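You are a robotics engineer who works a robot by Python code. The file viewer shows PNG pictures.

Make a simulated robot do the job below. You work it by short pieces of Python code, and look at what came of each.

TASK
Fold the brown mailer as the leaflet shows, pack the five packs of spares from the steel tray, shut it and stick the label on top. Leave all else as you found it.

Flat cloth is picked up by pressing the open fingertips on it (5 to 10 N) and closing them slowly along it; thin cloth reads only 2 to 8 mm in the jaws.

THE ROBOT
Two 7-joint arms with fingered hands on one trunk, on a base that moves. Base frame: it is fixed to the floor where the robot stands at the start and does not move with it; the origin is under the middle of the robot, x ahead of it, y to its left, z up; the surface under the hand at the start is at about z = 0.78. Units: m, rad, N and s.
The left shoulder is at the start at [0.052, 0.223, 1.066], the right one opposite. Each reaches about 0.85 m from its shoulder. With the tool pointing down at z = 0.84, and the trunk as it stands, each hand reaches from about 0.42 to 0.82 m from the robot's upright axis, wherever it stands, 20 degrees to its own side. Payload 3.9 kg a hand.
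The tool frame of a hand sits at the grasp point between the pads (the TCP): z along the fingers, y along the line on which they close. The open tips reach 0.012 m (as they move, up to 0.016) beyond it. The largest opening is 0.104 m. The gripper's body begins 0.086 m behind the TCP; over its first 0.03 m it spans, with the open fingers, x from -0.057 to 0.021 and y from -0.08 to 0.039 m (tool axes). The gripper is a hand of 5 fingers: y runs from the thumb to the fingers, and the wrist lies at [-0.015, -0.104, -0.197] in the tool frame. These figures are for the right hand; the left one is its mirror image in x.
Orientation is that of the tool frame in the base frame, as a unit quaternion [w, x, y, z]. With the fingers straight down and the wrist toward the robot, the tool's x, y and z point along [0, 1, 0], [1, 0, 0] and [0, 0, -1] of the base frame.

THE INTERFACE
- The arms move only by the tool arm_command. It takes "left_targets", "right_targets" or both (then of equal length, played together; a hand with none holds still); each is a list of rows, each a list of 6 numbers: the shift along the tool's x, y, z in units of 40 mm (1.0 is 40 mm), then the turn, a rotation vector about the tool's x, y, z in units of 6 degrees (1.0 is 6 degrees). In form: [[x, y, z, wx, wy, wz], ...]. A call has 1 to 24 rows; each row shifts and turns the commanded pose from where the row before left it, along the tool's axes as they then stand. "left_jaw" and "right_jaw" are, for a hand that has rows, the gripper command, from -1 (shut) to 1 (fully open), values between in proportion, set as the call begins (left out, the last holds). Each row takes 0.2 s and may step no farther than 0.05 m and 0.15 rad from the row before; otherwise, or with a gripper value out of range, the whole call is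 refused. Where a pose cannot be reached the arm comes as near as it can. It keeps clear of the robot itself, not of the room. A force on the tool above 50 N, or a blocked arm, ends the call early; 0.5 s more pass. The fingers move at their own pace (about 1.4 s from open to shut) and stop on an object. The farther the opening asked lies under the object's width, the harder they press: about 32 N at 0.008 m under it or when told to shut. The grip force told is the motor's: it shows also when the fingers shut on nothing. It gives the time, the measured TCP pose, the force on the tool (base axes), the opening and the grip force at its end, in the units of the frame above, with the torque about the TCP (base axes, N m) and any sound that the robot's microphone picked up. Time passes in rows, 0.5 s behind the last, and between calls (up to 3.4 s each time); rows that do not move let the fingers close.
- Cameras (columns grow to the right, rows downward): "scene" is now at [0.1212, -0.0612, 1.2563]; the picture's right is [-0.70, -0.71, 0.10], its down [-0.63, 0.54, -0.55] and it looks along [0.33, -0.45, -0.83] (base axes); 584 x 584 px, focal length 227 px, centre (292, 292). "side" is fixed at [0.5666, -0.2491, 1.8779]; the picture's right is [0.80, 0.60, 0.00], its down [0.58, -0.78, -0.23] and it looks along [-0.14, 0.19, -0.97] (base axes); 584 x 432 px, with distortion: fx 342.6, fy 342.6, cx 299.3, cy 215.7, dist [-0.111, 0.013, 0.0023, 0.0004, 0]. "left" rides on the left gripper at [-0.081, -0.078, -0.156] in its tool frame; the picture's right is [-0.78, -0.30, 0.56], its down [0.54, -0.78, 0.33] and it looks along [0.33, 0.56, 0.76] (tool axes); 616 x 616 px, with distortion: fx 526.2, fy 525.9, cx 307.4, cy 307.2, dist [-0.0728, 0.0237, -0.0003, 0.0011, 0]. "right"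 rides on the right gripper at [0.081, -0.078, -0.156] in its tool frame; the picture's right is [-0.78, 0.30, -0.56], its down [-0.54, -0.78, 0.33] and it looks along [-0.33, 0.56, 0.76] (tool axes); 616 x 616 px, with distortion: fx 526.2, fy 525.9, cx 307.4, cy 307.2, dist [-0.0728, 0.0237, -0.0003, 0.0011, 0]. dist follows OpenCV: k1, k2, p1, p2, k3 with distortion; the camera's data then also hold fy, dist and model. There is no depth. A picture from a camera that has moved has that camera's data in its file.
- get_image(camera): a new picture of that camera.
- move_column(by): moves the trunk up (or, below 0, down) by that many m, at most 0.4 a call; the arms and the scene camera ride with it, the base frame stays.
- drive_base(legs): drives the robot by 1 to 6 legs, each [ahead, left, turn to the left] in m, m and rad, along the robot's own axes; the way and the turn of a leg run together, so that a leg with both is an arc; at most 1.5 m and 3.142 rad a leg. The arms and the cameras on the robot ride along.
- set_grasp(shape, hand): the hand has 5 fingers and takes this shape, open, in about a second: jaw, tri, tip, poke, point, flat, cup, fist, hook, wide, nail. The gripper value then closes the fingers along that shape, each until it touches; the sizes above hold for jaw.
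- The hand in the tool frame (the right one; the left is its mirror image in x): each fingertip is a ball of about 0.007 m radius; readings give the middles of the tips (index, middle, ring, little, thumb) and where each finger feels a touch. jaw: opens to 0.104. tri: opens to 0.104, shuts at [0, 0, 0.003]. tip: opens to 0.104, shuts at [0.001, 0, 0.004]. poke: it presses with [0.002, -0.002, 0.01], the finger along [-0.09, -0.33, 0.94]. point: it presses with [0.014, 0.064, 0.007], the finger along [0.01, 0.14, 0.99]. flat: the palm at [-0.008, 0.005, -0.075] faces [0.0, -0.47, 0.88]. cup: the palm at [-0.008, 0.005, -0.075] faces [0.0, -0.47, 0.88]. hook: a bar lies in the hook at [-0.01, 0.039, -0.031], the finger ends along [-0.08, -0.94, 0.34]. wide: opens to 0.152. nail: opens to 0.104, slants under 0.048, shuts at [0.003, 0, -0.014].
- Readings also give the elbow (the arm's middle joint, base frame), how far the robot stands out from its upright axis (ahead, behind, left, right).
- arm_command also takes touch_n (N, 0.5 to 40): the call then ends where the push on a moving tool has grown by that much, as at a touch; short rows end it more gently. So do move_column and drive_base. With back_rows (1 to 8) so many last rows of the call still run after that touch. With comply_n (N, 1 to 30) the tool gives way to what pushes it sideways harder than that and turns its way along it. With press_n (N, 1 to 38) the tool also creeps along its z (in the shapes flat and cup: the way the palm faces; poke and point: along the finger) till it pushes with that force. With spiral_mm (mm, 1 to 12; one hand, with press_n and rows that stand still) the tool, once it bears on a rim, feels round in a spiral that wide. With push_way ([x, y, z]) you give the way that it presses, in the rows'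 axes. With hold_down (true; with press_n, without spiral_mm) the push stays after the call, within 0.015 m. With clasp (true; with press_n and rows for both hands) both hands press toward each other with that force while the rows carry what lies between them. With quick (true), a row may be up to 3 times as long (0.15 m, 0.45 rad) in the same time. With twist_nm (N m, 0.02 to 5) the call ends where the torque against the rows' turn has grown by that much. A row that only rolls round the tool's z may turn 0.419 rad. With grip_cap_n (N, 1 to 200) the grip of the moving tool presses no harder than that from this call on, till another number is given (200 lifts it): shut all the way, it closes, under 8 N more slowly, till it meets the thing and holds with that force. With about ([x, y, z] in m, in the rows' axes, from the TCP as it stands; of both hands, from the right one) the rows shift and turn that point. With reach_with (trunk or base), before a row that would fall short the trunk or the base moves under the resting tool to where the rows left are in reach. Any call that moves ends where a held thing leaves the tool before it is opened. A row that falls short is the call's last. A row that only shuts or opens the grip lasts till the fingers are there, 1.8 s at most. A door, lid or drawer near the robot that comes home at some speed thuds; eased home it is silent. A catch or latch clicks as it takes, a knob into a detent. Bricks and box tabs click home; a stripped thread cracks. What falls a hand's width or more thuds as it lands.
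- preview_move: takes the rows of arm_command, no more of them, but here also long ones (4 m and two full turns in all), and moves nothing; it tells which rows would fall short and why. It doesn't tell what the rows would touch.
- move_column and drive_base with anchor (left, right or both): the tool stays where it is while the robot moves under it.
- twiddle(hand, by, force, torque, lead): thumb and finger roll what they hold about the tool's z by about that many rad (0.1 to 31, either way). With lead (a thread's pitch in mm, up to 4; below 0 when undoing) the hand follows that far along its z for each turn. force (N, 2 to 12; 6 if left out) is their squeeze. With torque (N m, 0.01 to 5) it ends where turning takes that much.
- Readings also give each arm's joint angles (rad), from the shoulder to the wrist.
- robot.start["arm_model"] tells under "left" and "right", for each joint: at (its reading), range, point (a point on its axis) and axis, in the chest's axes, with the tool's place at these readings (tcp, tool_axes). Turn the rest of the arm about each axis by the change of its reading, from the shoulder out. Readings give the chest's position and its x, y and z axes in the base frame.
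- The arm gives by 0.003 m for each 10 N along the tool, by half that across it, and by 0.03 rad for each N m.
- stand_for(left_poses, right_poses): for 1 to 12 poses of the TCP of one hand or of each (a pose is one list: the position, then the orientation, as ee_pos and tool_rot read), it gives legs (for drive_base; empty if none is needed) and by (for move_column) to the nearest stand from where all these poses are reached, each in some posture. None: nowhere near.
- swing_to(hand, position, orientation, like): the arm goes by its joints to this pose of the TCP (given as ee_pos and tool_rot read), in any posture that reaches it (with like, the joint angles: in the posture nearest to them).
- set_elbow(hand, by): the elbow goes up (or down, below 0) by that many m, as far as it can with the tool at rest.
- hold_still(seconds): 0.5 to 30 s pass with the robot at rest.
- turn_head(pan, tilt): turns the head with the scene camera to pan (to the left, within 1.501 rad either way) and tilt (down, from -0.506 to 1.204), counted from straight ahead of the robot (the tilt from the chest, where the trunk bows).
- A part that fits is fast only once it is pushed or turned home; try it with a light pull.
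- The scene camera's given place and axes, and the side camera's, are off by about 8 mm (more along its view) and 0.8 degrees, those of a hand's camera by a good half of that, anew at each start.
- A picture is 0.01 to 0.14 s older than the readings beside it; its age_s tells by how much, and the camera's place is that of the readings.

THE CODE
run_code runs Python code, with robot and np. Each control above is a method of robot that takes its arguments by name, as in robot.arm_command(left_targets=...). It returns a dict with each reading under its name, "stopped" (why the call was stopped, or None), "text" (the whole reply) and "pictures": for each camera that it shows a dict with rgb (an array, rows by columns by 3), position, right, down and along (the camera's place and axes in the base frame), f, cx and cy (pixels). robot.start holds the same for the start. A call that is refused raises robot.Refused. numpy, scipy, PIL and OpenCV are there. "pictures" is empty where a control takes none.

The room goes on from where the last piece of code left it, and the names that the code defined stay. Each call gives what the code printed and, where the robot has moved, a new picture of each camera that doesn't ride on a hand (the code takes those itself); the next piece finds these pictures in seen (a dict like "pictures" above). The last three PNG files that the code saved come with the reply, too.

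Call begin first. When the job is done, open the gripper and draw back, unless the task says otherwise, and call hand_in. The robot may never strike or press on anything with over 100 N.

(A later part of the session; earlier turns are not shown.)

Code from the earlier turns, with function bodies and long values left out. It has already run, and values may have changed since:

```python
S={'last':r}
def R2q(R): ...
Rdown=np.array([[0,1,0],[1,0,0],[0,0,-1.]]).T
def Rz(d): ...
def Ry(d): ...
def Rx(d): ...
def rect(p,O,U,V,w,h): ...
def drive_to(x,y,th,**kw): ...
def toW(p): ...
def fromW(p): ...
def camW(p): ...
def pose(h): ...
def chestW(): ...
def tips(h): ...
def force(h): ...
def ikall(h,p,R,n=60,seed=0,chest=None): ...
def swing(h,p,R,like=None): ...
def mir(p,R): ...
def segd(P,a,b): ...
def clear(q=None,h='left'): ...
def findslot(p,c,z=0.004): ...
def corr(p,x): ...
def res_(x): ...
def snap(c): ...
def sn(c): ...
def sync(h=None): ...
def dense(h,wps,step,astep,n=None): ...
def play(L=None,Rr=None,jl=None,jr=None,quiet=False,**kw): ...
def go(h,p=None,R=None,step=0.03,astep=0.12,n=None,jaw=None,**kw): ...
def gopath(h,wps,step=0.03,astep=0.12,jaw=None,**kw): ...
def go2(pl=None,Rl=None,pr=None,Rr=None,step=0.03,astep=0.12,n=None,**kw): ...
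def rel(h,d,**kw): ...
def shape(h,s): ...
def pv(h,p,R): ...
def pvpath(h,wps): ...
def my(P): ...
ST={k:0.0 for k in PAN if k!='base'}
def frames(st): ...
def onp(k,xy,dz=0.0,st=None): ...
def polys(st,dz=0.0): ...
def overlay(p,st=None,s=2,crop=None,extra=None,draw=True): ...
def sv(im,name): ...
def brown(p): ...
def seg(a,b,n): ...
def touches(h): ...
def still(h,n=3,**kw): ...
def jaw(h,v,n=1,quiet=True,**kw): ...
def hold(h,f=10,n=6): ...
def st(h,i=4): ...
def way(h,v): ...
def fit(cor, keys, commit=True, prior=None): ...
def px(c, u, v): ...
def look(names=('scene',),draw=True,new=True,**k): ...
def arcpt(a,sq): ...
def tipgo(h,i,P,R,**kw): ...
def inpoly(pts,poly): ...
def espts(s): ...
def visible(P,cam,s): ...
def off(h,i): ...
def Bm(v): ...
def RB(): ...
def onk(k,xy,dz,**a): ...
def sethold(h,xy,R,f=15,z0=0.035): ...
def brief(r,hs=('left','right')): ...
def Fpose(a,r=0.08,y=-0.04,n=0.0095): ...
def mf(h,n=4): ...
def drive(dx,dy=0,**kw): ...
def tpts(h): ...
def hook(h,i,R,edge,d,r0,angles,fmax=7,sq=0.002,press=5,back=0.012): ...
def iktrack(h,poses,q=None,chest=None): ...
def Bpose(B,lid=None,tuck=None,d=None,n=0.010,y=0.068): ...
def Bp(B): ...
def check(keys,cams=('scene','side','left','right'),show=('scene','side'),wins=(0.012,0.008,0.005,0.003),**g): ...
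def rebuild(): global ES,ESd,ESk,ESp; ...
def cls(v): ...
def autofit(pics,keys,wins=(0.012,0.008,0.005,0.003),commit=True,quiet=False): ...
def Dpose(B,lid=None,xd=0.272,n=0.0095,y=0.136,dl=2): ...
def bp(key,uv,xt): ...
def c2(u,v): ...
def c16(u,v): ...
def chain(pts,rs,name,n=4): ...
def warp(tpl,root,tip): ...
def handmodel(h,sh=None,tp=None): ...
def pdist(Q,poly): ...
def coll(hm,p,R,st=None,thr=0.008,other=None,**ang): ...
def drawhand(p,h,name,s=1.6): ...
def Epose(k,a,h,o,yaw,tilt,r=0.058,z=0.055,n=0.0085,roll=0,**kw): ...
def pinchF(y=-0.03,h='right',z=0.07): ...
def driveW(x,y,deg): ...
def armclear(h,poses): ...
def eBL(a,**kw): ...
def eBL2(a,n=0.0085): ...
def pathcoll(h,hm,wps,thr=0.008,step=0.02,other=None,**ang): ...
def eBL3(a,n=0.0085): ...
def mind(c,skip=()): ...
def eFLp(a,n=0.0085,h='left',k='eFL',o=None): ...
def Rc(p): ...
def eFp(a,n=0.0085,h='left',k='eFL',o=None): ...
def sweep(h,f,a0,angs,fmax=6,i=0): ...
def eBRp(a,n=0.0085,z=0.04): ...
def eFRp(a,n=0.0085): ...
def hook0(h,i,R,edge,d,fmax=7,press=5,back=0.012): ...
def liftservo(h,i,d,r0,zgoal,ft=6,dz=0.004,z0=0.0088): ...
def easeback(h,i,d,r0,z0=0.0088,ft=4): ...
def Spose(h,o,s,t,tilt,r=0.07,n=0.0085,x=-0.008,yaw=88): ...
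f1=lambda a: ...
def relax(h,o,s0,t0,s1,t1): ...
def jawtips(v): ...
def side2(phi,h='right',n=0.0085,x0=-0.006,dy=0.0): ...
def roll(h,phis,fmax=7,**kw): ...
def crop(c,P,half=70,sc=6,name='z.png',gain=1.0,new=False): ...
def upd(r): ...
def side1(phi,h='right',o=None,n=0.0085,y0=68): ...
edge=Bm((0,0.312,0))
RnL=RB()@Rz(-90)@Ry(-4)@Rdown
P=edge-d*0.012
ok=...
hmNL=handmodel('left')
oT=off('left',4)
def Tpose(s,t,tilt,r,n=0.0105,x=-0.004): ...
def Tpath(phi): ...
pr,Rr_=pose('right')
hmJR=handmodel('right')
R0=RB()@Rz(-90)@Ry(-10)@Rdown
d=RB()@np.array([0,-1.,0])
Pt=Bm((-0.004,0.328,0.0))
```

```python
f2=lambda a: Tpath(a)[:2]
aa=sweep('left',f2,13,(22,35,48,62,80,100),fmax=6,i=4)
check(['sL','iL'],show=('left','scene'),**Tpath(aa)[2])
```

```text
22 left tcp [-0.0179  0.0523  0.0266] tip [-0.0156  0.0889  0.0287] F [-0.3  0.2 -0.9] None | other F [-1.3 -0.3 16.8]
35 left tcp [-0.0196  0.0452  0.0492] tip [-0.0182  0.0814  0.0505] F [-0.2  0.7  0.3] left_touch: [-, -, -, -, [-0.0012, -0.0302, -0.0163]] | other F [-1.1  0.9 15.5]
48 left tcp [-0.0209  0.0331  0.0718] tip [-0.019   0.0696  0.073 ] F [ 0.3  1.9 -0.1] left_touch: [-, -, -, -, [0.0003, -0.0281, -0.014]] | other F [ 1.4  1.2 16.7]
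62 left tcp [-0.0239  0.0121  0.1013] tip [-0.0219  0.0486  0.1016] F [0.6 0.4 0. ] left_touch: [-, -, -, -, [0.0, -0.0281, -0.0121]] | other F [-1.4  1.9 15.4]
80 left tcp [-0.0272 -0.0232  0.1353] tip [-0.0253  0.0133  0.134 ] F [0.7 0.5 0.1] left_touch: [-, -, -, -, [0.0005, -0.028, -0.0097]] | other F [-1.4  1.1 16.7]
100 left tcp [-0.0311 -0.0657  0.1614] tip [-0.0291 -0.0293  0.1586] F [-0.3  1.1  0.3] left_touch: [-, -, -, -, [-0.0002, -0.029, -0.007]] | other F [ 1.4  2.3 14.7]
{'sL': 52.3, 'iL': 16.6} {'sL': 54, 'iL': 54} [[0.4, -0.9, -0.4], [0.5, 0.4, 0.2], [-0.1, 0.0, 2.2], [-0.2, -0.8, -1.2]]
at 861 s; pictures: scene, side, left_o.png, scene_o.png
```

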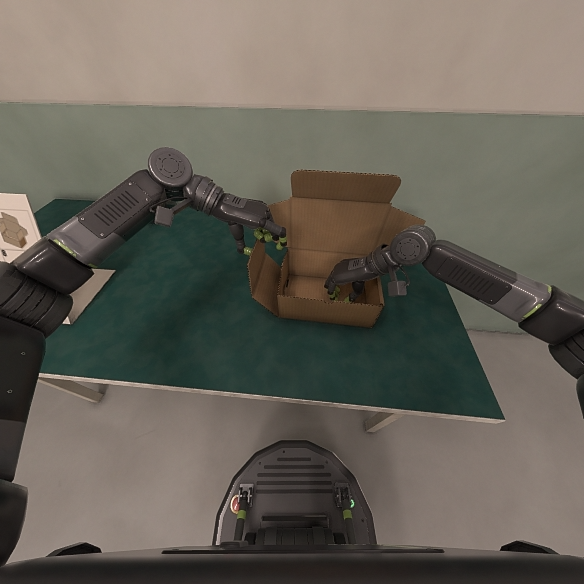

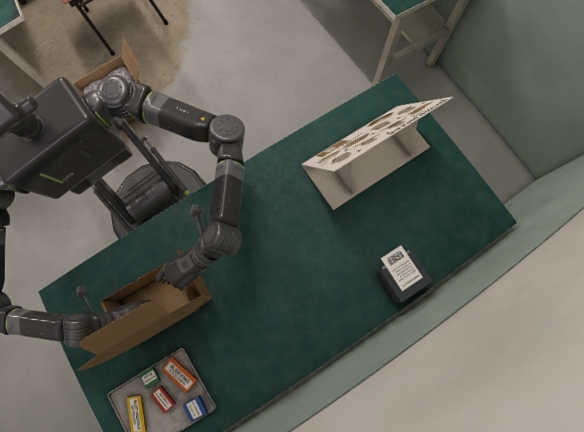

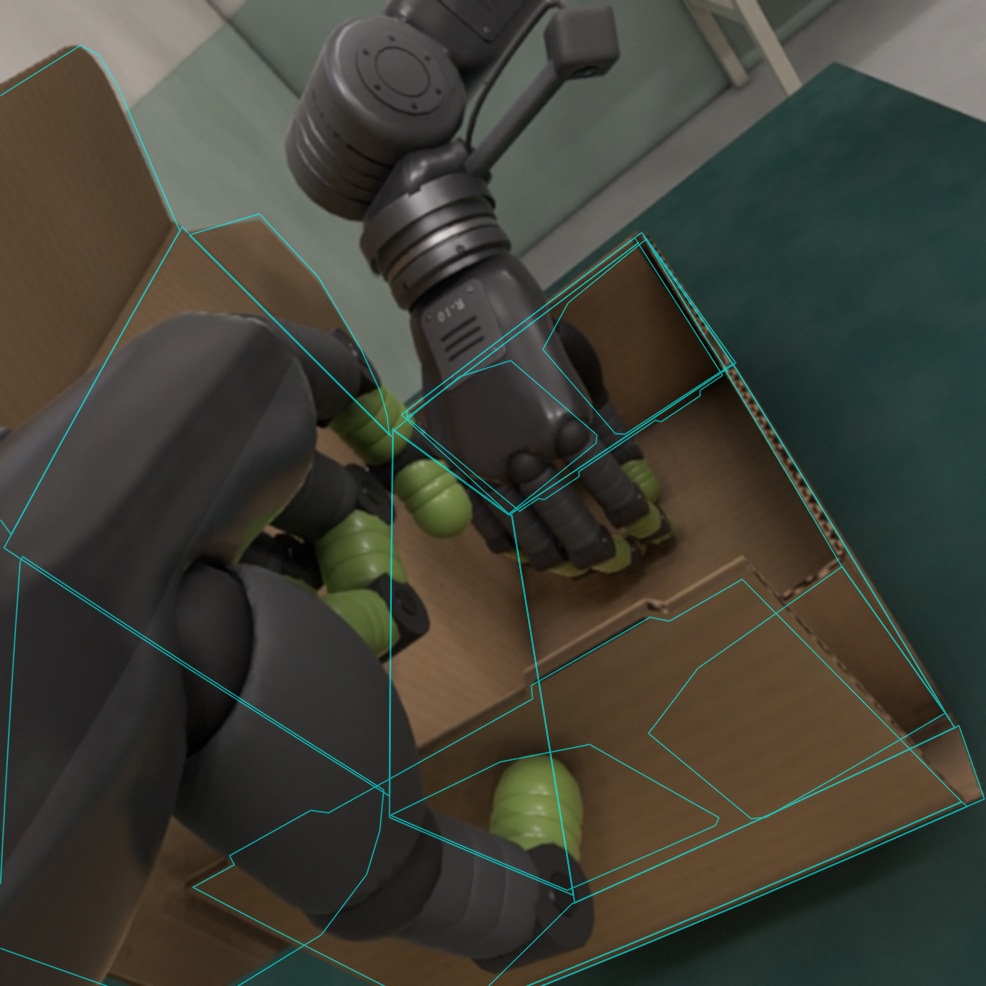

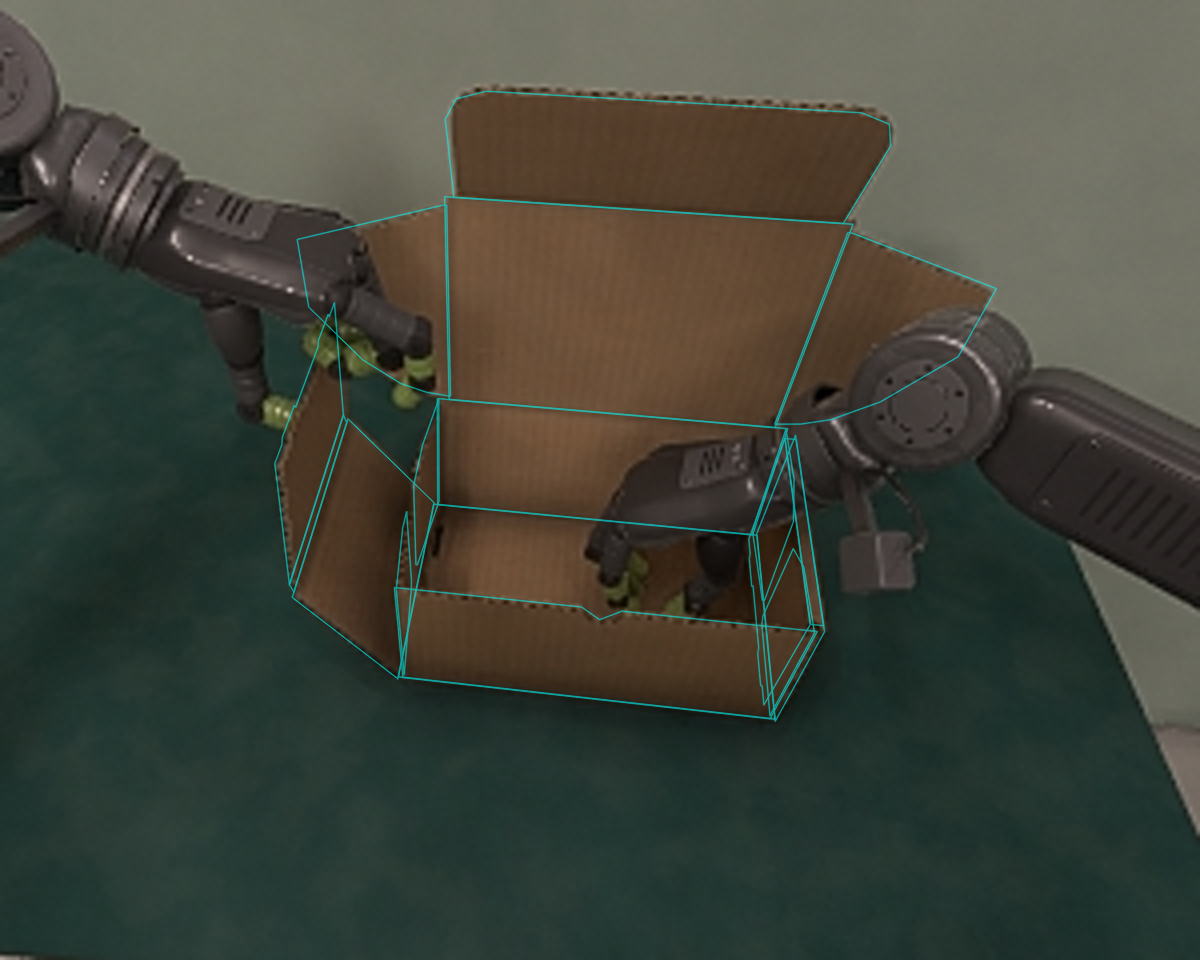

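```python
aa=sweep('left',f2,100,(112,122,132,141),fmax=6,i=4)
check(['sL','iL','lid'],show=('scene',),**Tpath(aa)[2])
gopath('left',[Tpose(88+(50-88)*u,53+(14-53)*u,-25+10*u,0.072,x=-0.012)[:2] for u in np.linspace(0,1,9)[1:]],quiet=True); st('left',4)
print(coll(hmNL,*pose('left'),sL=60,pL=12,iL=12,thr=0.01))
look(['left','side'],draw=False)
```

```text
112 left tcp [-0.0315 -0.0983  0.1688] tip [-0.0295 -0.0619  0.1652] F [-0.6  0.9  0.3] left_touch: [-, -, -, -, [0.0035, -0.0316, -0.0009]] | other F [ 0.1  0.3 16. ]
122 left tcp [-0.0328 -0.1246  0.1711] tip [-0.0293 -0.0885  0.1661] F [0.  0.9 0.1] left_touch: [-, -, -, -, [0.0035, -0.0318, -0.0001]] | other F [-0.1  0.8 17.3]
132 left tcp [-0.0345 -0.1537  0.1712] tip [-0.0328 -0.1178  0.1654] F [-0.  -0.2  1. ] left_touch: [-, -, -, -, [0.0036, -0.0318, -0.0016]] | other F [-0.7  0.7 17.9]
141 left tcp [-0.0362 -0.1742  0.164 ] tip [-0.0346 -0.1389  0.1585] F [-0.4  1.2  0.4] left_touch: [-, -, -, -, [0.0039, -0.0325, -0.0011]] | other F [-0.   1.3 15.8]
{'sL': 90.6, 'iL': 16.9, 'lid': 8.5} {'sL': 40, 'iL': 47, 'lid': 30} [[0.2, -0.6, -0.1], [0.9, -0.5, 0.2], [0.3, -0.6, 0.9], [0.1, -0.8, -1.2]]
left tcp [-0.0267 -0.0209  0.1401] tip [-0.0253  0.0149  0.1405] F [0.2 0.6 0. ] None | other F [-0.   1.3 15.8]
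[('iL', 'index_tip', 7.4), ('iL', 'little', -0.2), ('iL', 'middle', -6.7), ('iL', 'ring', -9.0)]
at 867 s; pictures: scene, side, scene_o.png, left_o.png, side_o.png
```

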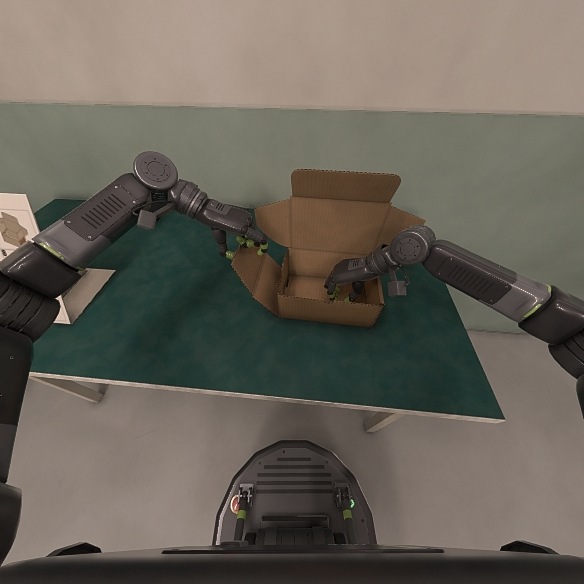

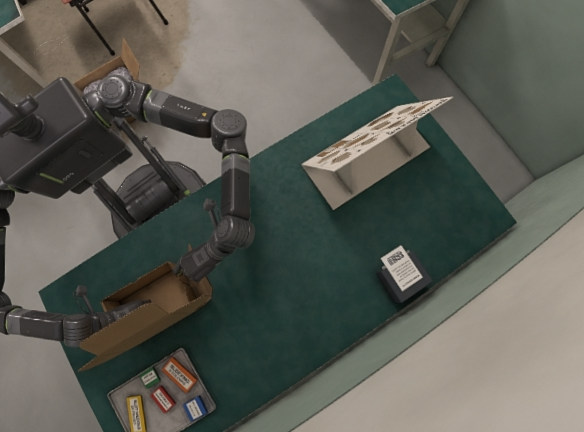

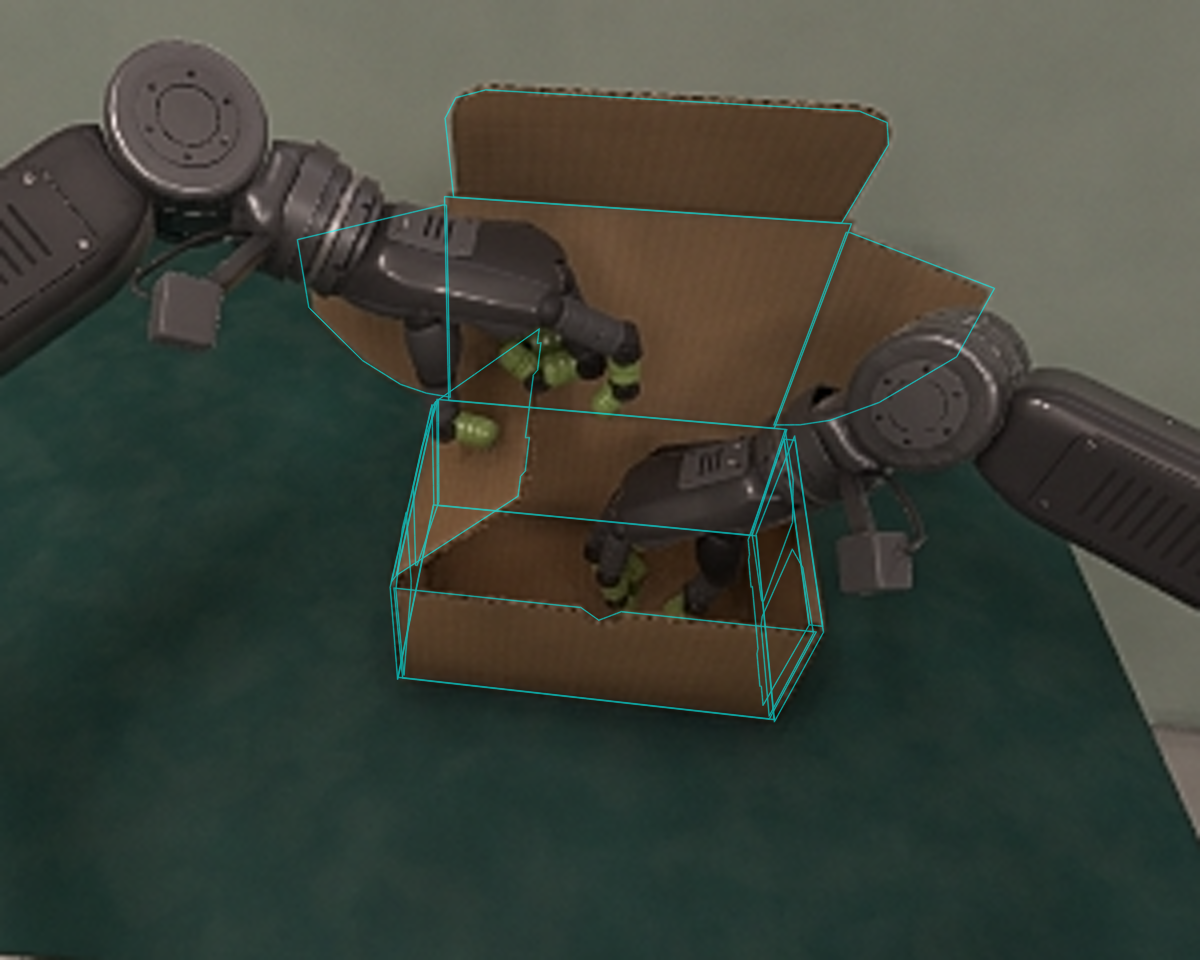

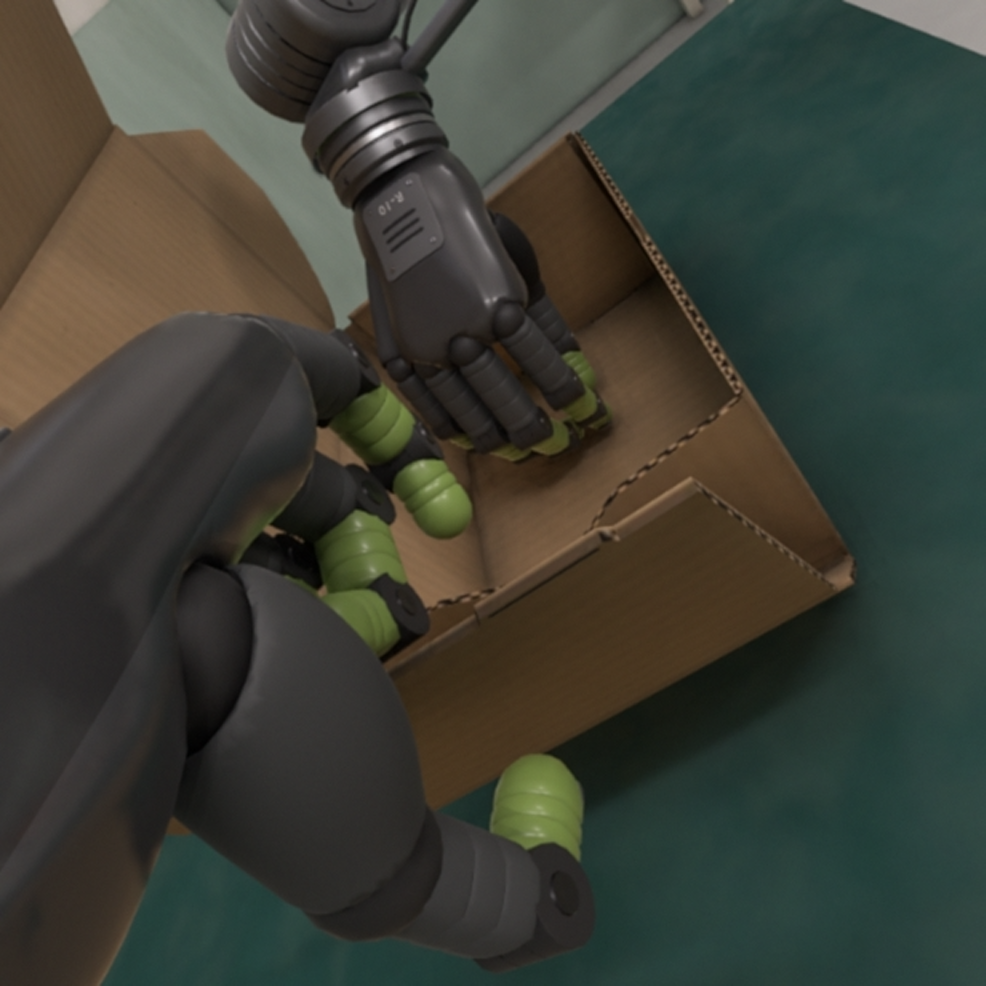

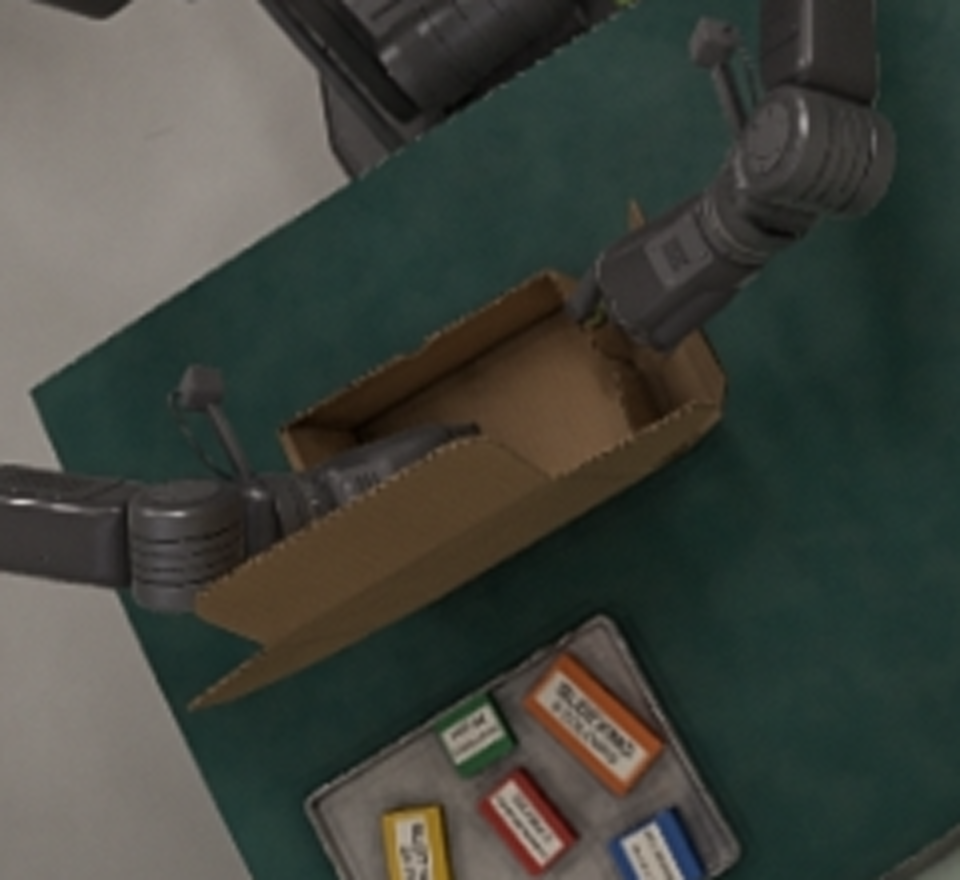

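```python
rel('left',RB()@[0,0.004,0.06],quiet=True); rel('left',RB()@[-0.005,0.09,0.0],quiet=True)
shape('left','jaw'); sync('left'); jaw('left',0.4,5,grip_cap_n=200)
check(['x','y','yaw','sL','iL'],show=('left','scene'),sL=58,pL=10,iL=10,wins=(0.02,0.012,0.008,0.005,0.003)); print(clear())
```

```text
{'x': -0.0239, 'y': -0.212, 'yaw': -2.4, 'sL': 53.3, 'iL': 6.7} {'sL': 60, 'iL': 67} [[-0.1, -0.4, -1.1], [-0.5, 0.5, 0.4], [0.3, 0.9, 1.1], [0.4, -1.0, -1.0]]
0.172
at 873 s; pictures: scene, side, left_o.png, scene_o.png
```

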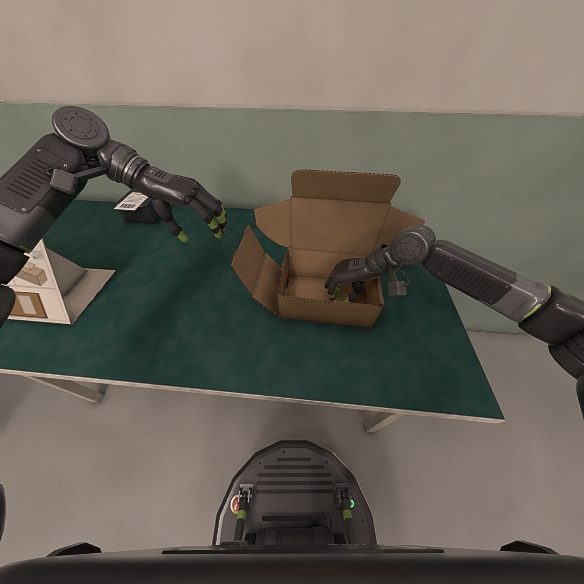

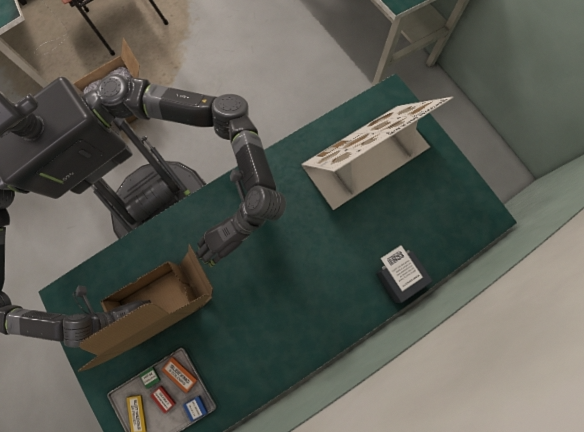

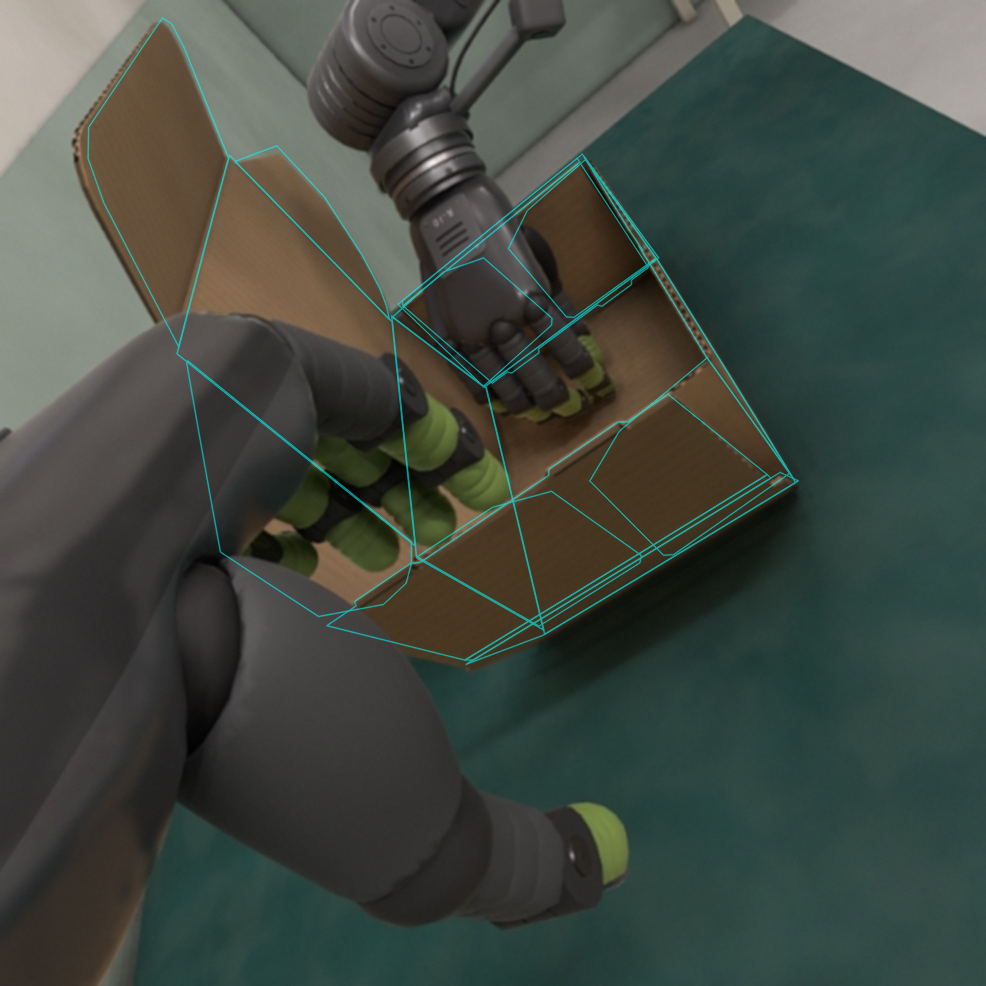

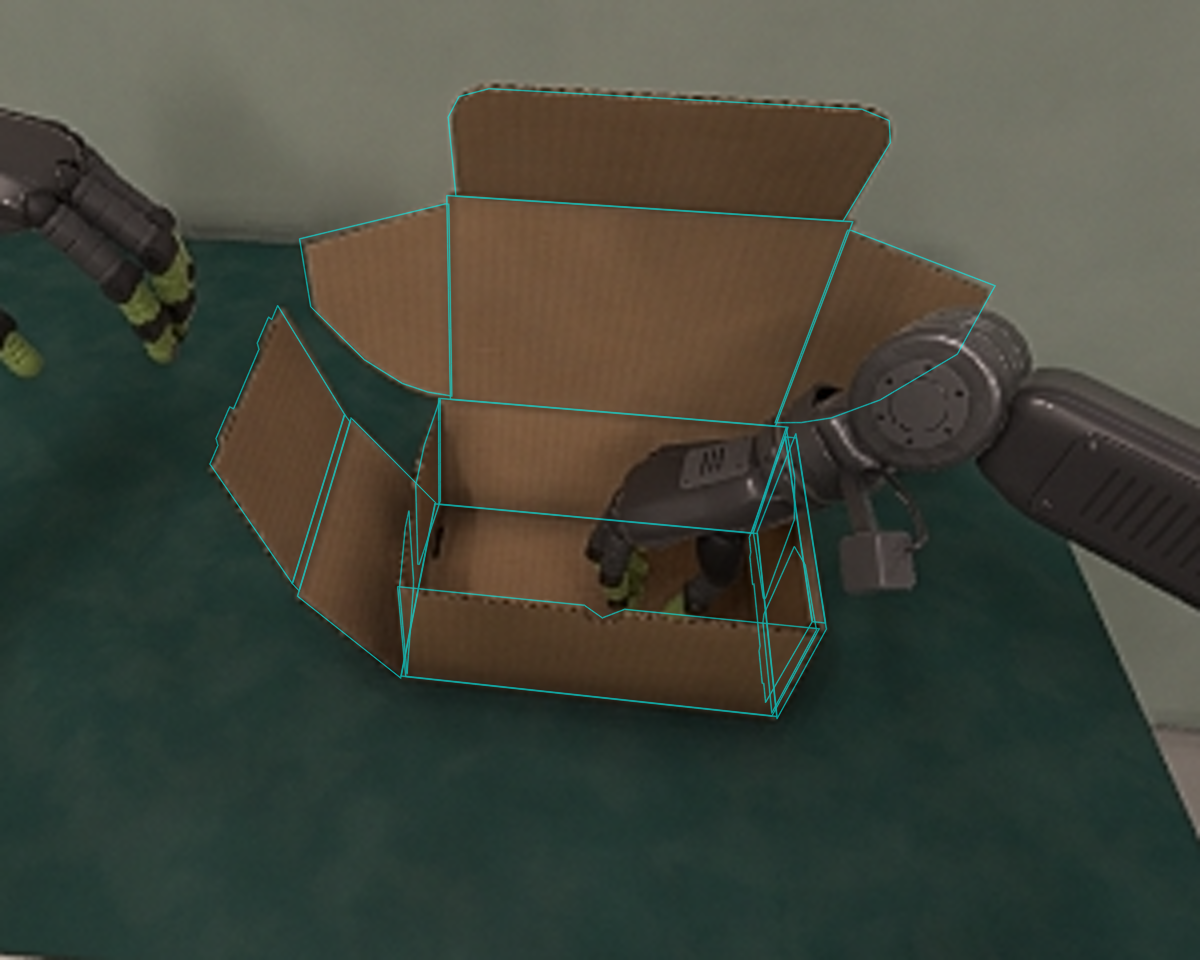

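```python
def side2(phi,h='left',n=0.0085,x0=-0.008,dy=0.0):
    sd='R' if h=='right' else 'L'; sg=-1 if h=='right' else 1
    s=np.interp(phi,[70,90,135,280],[53,62,90,90]); t=phi-s
    ang={'s'+sd:s,'p'+sd:t*0.5,'i'+sd:t*0.5}
    r=np.interp(phi,[70,128,200,270],[0.07,0.064,0.06,0.06])
    T0=frames(ST)['base']; Pf=T0[0].T@(onk('i'+sd,(x0,sg*(0.22+r)),-n,**ang)-T0[1]); yf=sg*Pf[1]
    tilt=np.interp(phi,[70,128,185,215,270],[-35,-25,-17,-2,0]); yt=0.1282+np.interp(phi,[170,190],[0.004,0])
    D=(yt-yf)/np.cos(np.radians(tilt))
    if phi<172: D=0.088
    v=float(np.clip((D-0.001-2*0.0068)/(2*0.0262)-1,-1,1))
    R=RB()@Rz(-sg*np.interp(phi,[70,128],[80,90]))@Ry(tilt)@Rdown; tp=jawtips(v)
    P=Bm((x0,sg*(yf+dy),Pf[2]))
    return P-R@np.array([0,tp[0][1],tp[0][2]]),R,v,ang
pr,Rr_=pose('right'); hmJR=handmodel('right')
for phi in (70,90,110,135,165,185,200,215,230,245,270):
    p,R,v,ang=side2(phi); hm=handmodel('left','jaw',jawtips(v))
    print(phi,p.round(3),round(v,2),[c for c in coll(hm,p,R,thr=0.008,other=(hmJR,pr,Rr_),**ang) if (c[2]<0 or c[0] not in ('iL','sL','eFL','eBL'))])
p,R,v,ang=side2(70,n=0.028)
print(pathcoll('left',handmodel('left'),[(p+[0,0.01,0.03],R),(p,R)],0.012))
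armclear('left',[(p,R)]+[side2(a)[:2] for a in (70,100,128,165,200,230,270)])
```

```text
70 [-0.028  0.036  0.124] 0.4 [('iL', 'index', -2.0), ('iL', 'index_tip', -1.0)]
90 [-0.028 -0.     0.14 ] 0.4 [('iL', 'index_tip', -0.7)]
110 [-0.027 -0.043  0.148] 0.4 [('iL', 'index_tip', -0.3)]
135 [-0.027 -0.094  0.14 ] 0.4 []
165 [-0.028 -0.113  0.115] 0.4 []
185 [-0.028 -0.121  0.096] 0.27 [('eFL', 'thumb_tip', -1.0)]
200 [-0.028 -0.121  0.085] 0.18 [('eFL', 'thumb_tip', -2.1)]
215 [-0.028 -0.119  0.075] 0.07 [('eFL', 'thumb', -0.4), ('eFL', 'thumb_tip', -2.1)]
230 [-0.028 -0.115  0.061] -0.1 [('eFL', 'thumb', -0.2), ('eFL', 'thumb_tip', -2.1)]
245 [-0.028 -0.109  0.051] -0.32 [('eFL', 'thumb_tip', -2.1)]
270 [-0.027 -0.097  0.04 ] -0.79 [('eFL', 'thumb_tip', -2.1)]
{}
err mm, margin, leaflet [(np.float64(0.2), 0.44, 0.118), (np.float64(0.0), 0.45, 0.134), (np.float64(0.0), 0.54, 0.185), (np.float64(0.0), 0.62, 0.217), (np.float64(0.1), 0.72, 0.227), (np.float64(0.1), 0.84, 0.238), (np.float64(0.0), 0.82, 0.245), (np.float64(0.0), 0.84, 0.239)]
at 873 s; pictures: none, as the robot has not moved
```

```python
gopath('left',[(p+[0,0.01,0.03],R),(p,R)],quiet=True)
aa=roll('left',(70,82,95,108,122,135,150,163,175,187,200))
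check(['x','y','yaw','sL','iL'],show=('left','scene','right'),**side2(aa)[3])
```

```text
70 op 0.0717 g 0.1 F [ 0.4  0.3 -0.6] [] other [ 0.5  0.2 17.1] []
82 op 0.0717 g 0.1 F [-0.2  1.  -0.6] [] other [-0.7 -0.7 17.4] []
95 op 0.0717 g 0.1 F [-0.2 -0.3 -0.2] [] other [ 0.5  2.3 15. ] []
108 op 0.0713 g 0.2 F [ 0.6 -1.   0.4] [0] other [-0.   0.1 16.1] []
122 op 0.0724 g 0.1 F [0.4 1.2 0.2] [0] other [ 0.3  1.8 15.3] []
135 op 0.0701 g 0.1 F [0.2 1.1 1.4] [0] other [ 0.6  0.8 15.6] []
150 op 0.0710 g 0.1 F [0.5 0.6 0.2] [0, 1] other [ 0.7  1.3 14.8] []
163 op 0.0709 g 0.2 F [-0.7  1.1  1.8] [1] other [ 0.2  1.2 15.2] []
175 op 0.0698 g 0.0 F [-0.4 -0.1  1.4] [1] other [-0.4 -0.  16.7] []
187 op 0.0683 g 0.0 F [1.  0.6 1.3] [1] other [-0.6  1.6 15.6] []
200 op 0.0623 g 0.0 F [ 0.6 -0.3  1.5] [1] other [ 0.3  2.1 14.6] []
{'x': -0.0254, 'y': -0.2123, 'yaw': -2.2, 'sL': 90.5, 'iL': 53.5} {'sL': 57, 'iL': 60} [[0.4, 0.5, -0.1], [0.4, -0.1, 0.2], [-0.2, -0.1, 0.1], [-0.6, -0.3, -0.4]]
at 889 s; pictures: scene, side, left_o.png, scene_o.png, right_o.png
```

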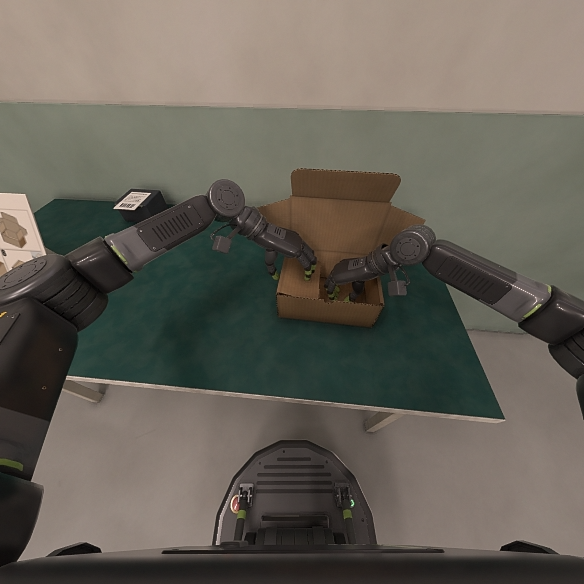

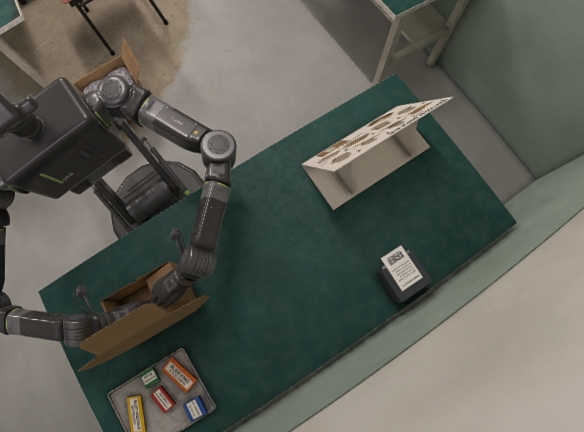

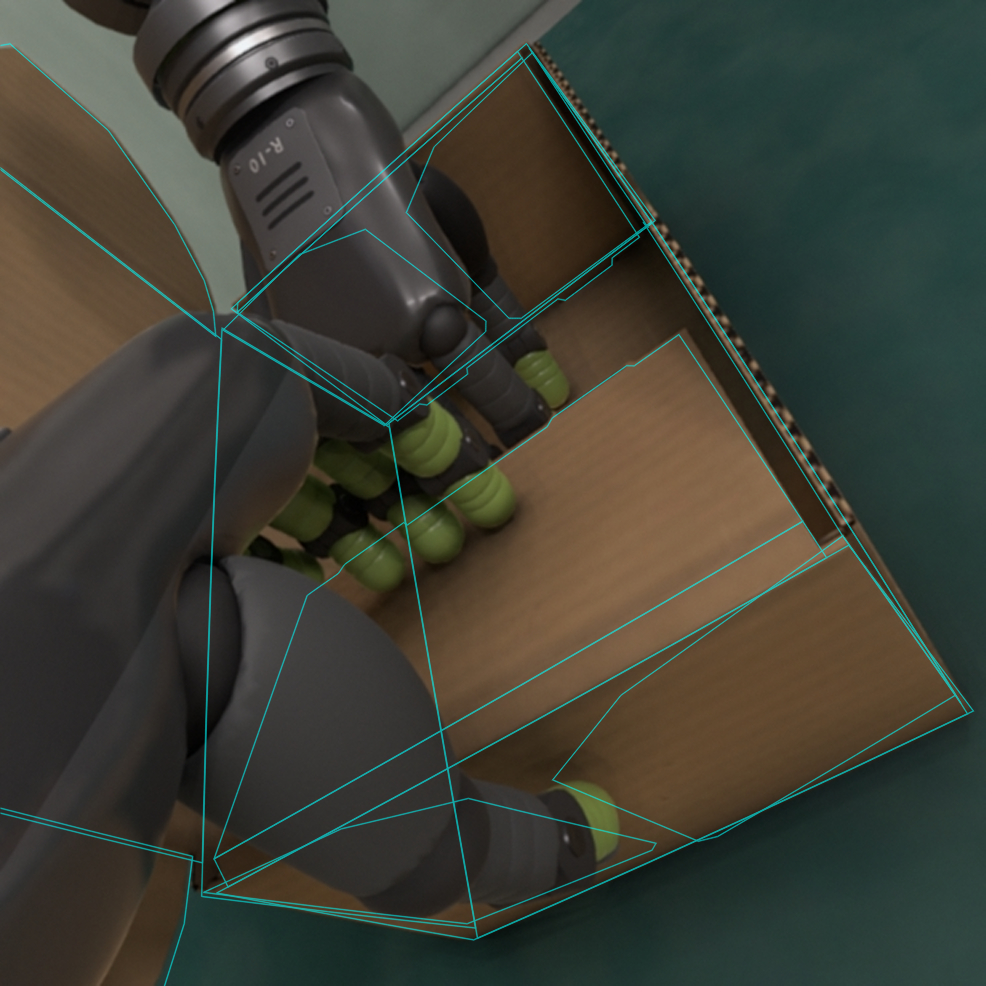

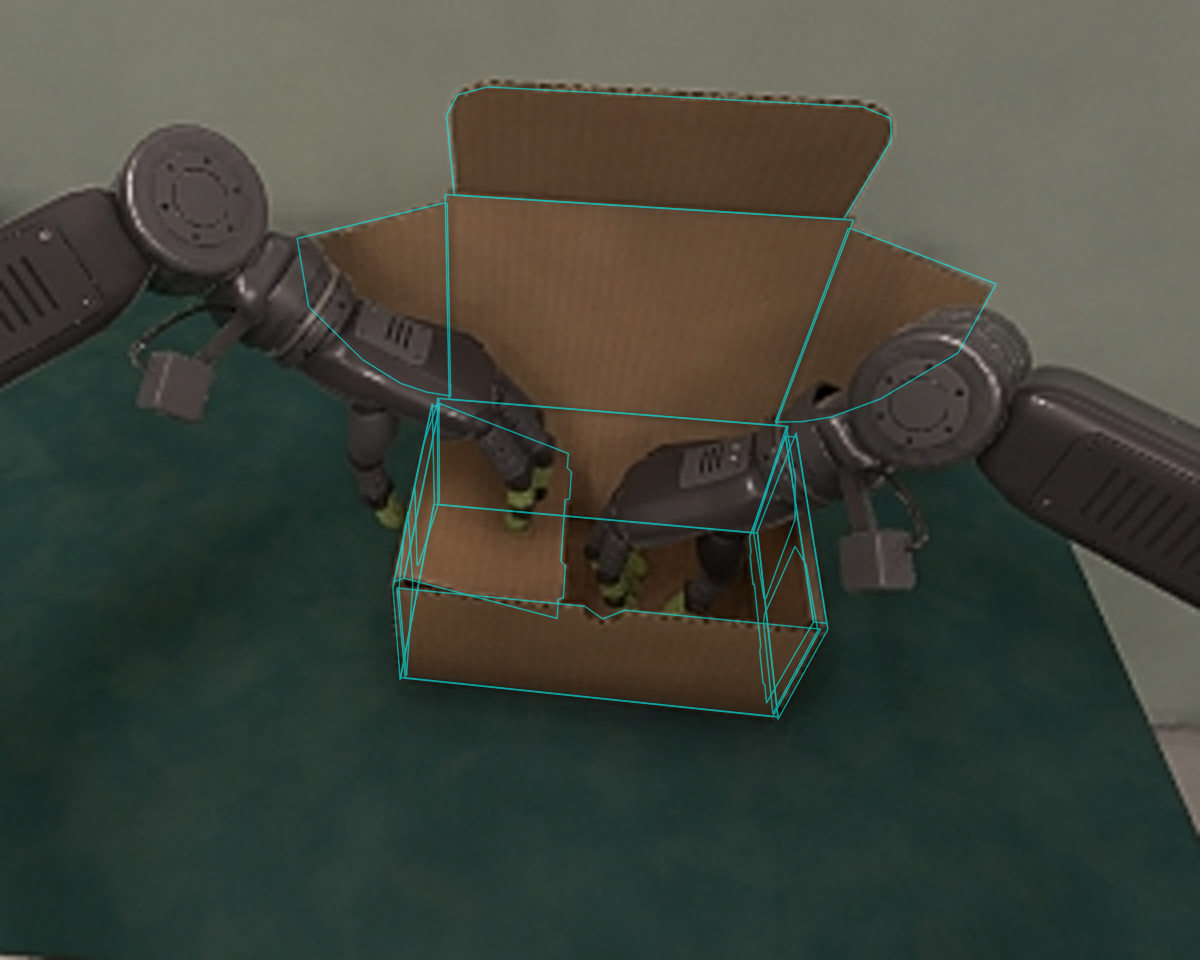

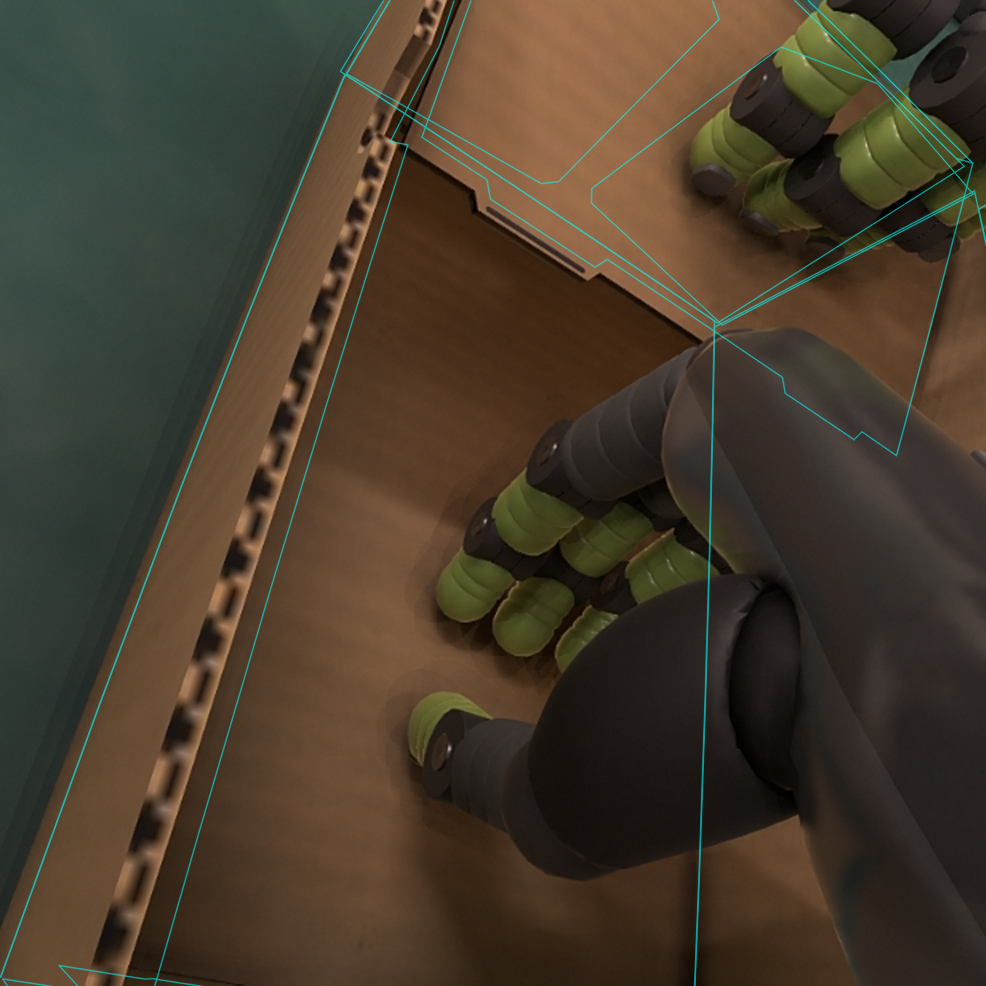

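```python
aa=roll('left',(210,220,230,240,250,258,265),fmax=9)
if aa==265:
    p,R,v,ang=side2(270,dy=0.0005)
    r=go('left',p+[0,0,0.001],R,n=8,jaw=-1); st('left',0); print(S['last']['left_fingertips'])
check(['x','y','yaw','sL','iL'],show=('left','scene'),**side2(aa if aa<265 else 270)[3])
crop('right',Bm((0,0.105,0.02)),half=130,sc=4,name='z2.png',gain=2.2)
```

```text
210 op 0.0588 g 0.2 F [ 0.5 -0.4  2.4] [0, 1] other [ 0.3  1.8 15.2] []
220 op 0.0521 g 0.0 F [-0.  -1.8  0.9] [1] other [ 0.3  0.5 16.6] []
230 op 0.0411 g 1.0 F [-0.2 -0.6  2.6] [0, 1, 2, 4] other [ 0.8  1.1 16. ] []
240 op 0.0356 g 1.1 F [-0.1  0.1  1.7] [0, 1, 4] other [-0.   2.5 15. ] []
250 op 0.0282 g 1.9 F [ 0.7 -0.5  2.1] [0, 1, 4] other [ 0.5  0.2 16.4] []
258 op 0.0237 g 7.1 F [-0.4 -3.8  3. ] [0, 1, 2, 4] other [ 1.1  1.3 14.8] []
265 op 0.0194 g 14.5 F [-0.5 -2.1  6.3] [0, 1, 2, 4] other [ 0.7  2.5 16.8] []
t=900.7 | left p=[-0.0254 -0.0979  0.0444] F=[ 3.9 -1.8  3. ] op=0.0114 g=32.4 el=[-0.24  0.2   0.25]
left tcp [-0.0254 -0.0979  0.0444] tip [-0.0352 -0.1078  0.0411] F [ 3.9 -1.8  3. ] left_touch: [[-0.01, 0.0058, 0.0031], [0.0097, 0.0063, 0.0019], [0.0268, 0.0072, -0.0005], [0.0423, 0.007, -0.0127], [-0.0003, -0.0027, 0.001]] | other F [ 0.3  0.5 15.7]
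[[-0.0094, 0.0102, 0.0033], [0.0096, 0.0116, 0.0024], [0.0264, 0.0115, -0.0006], [0.0426, 0.0123, -0.0118], [-0.0006, -0.0081, 0.0005]]
{'x': -0.0266, 'y': -0.213, 'yaw': -1.8, 'sL': 90.2, 'iL': 85.1} {'sL': 50, 'iL': 30} [[0.4, 0.4, -1.3], [-0.4, 0.4, -0.1], [0.2, -1.0, 0.4], [-0.3, 0.1, 0.1]]
at 901 s; pictures: scene, side, left_o.png, scene_o.png, z2.png
```

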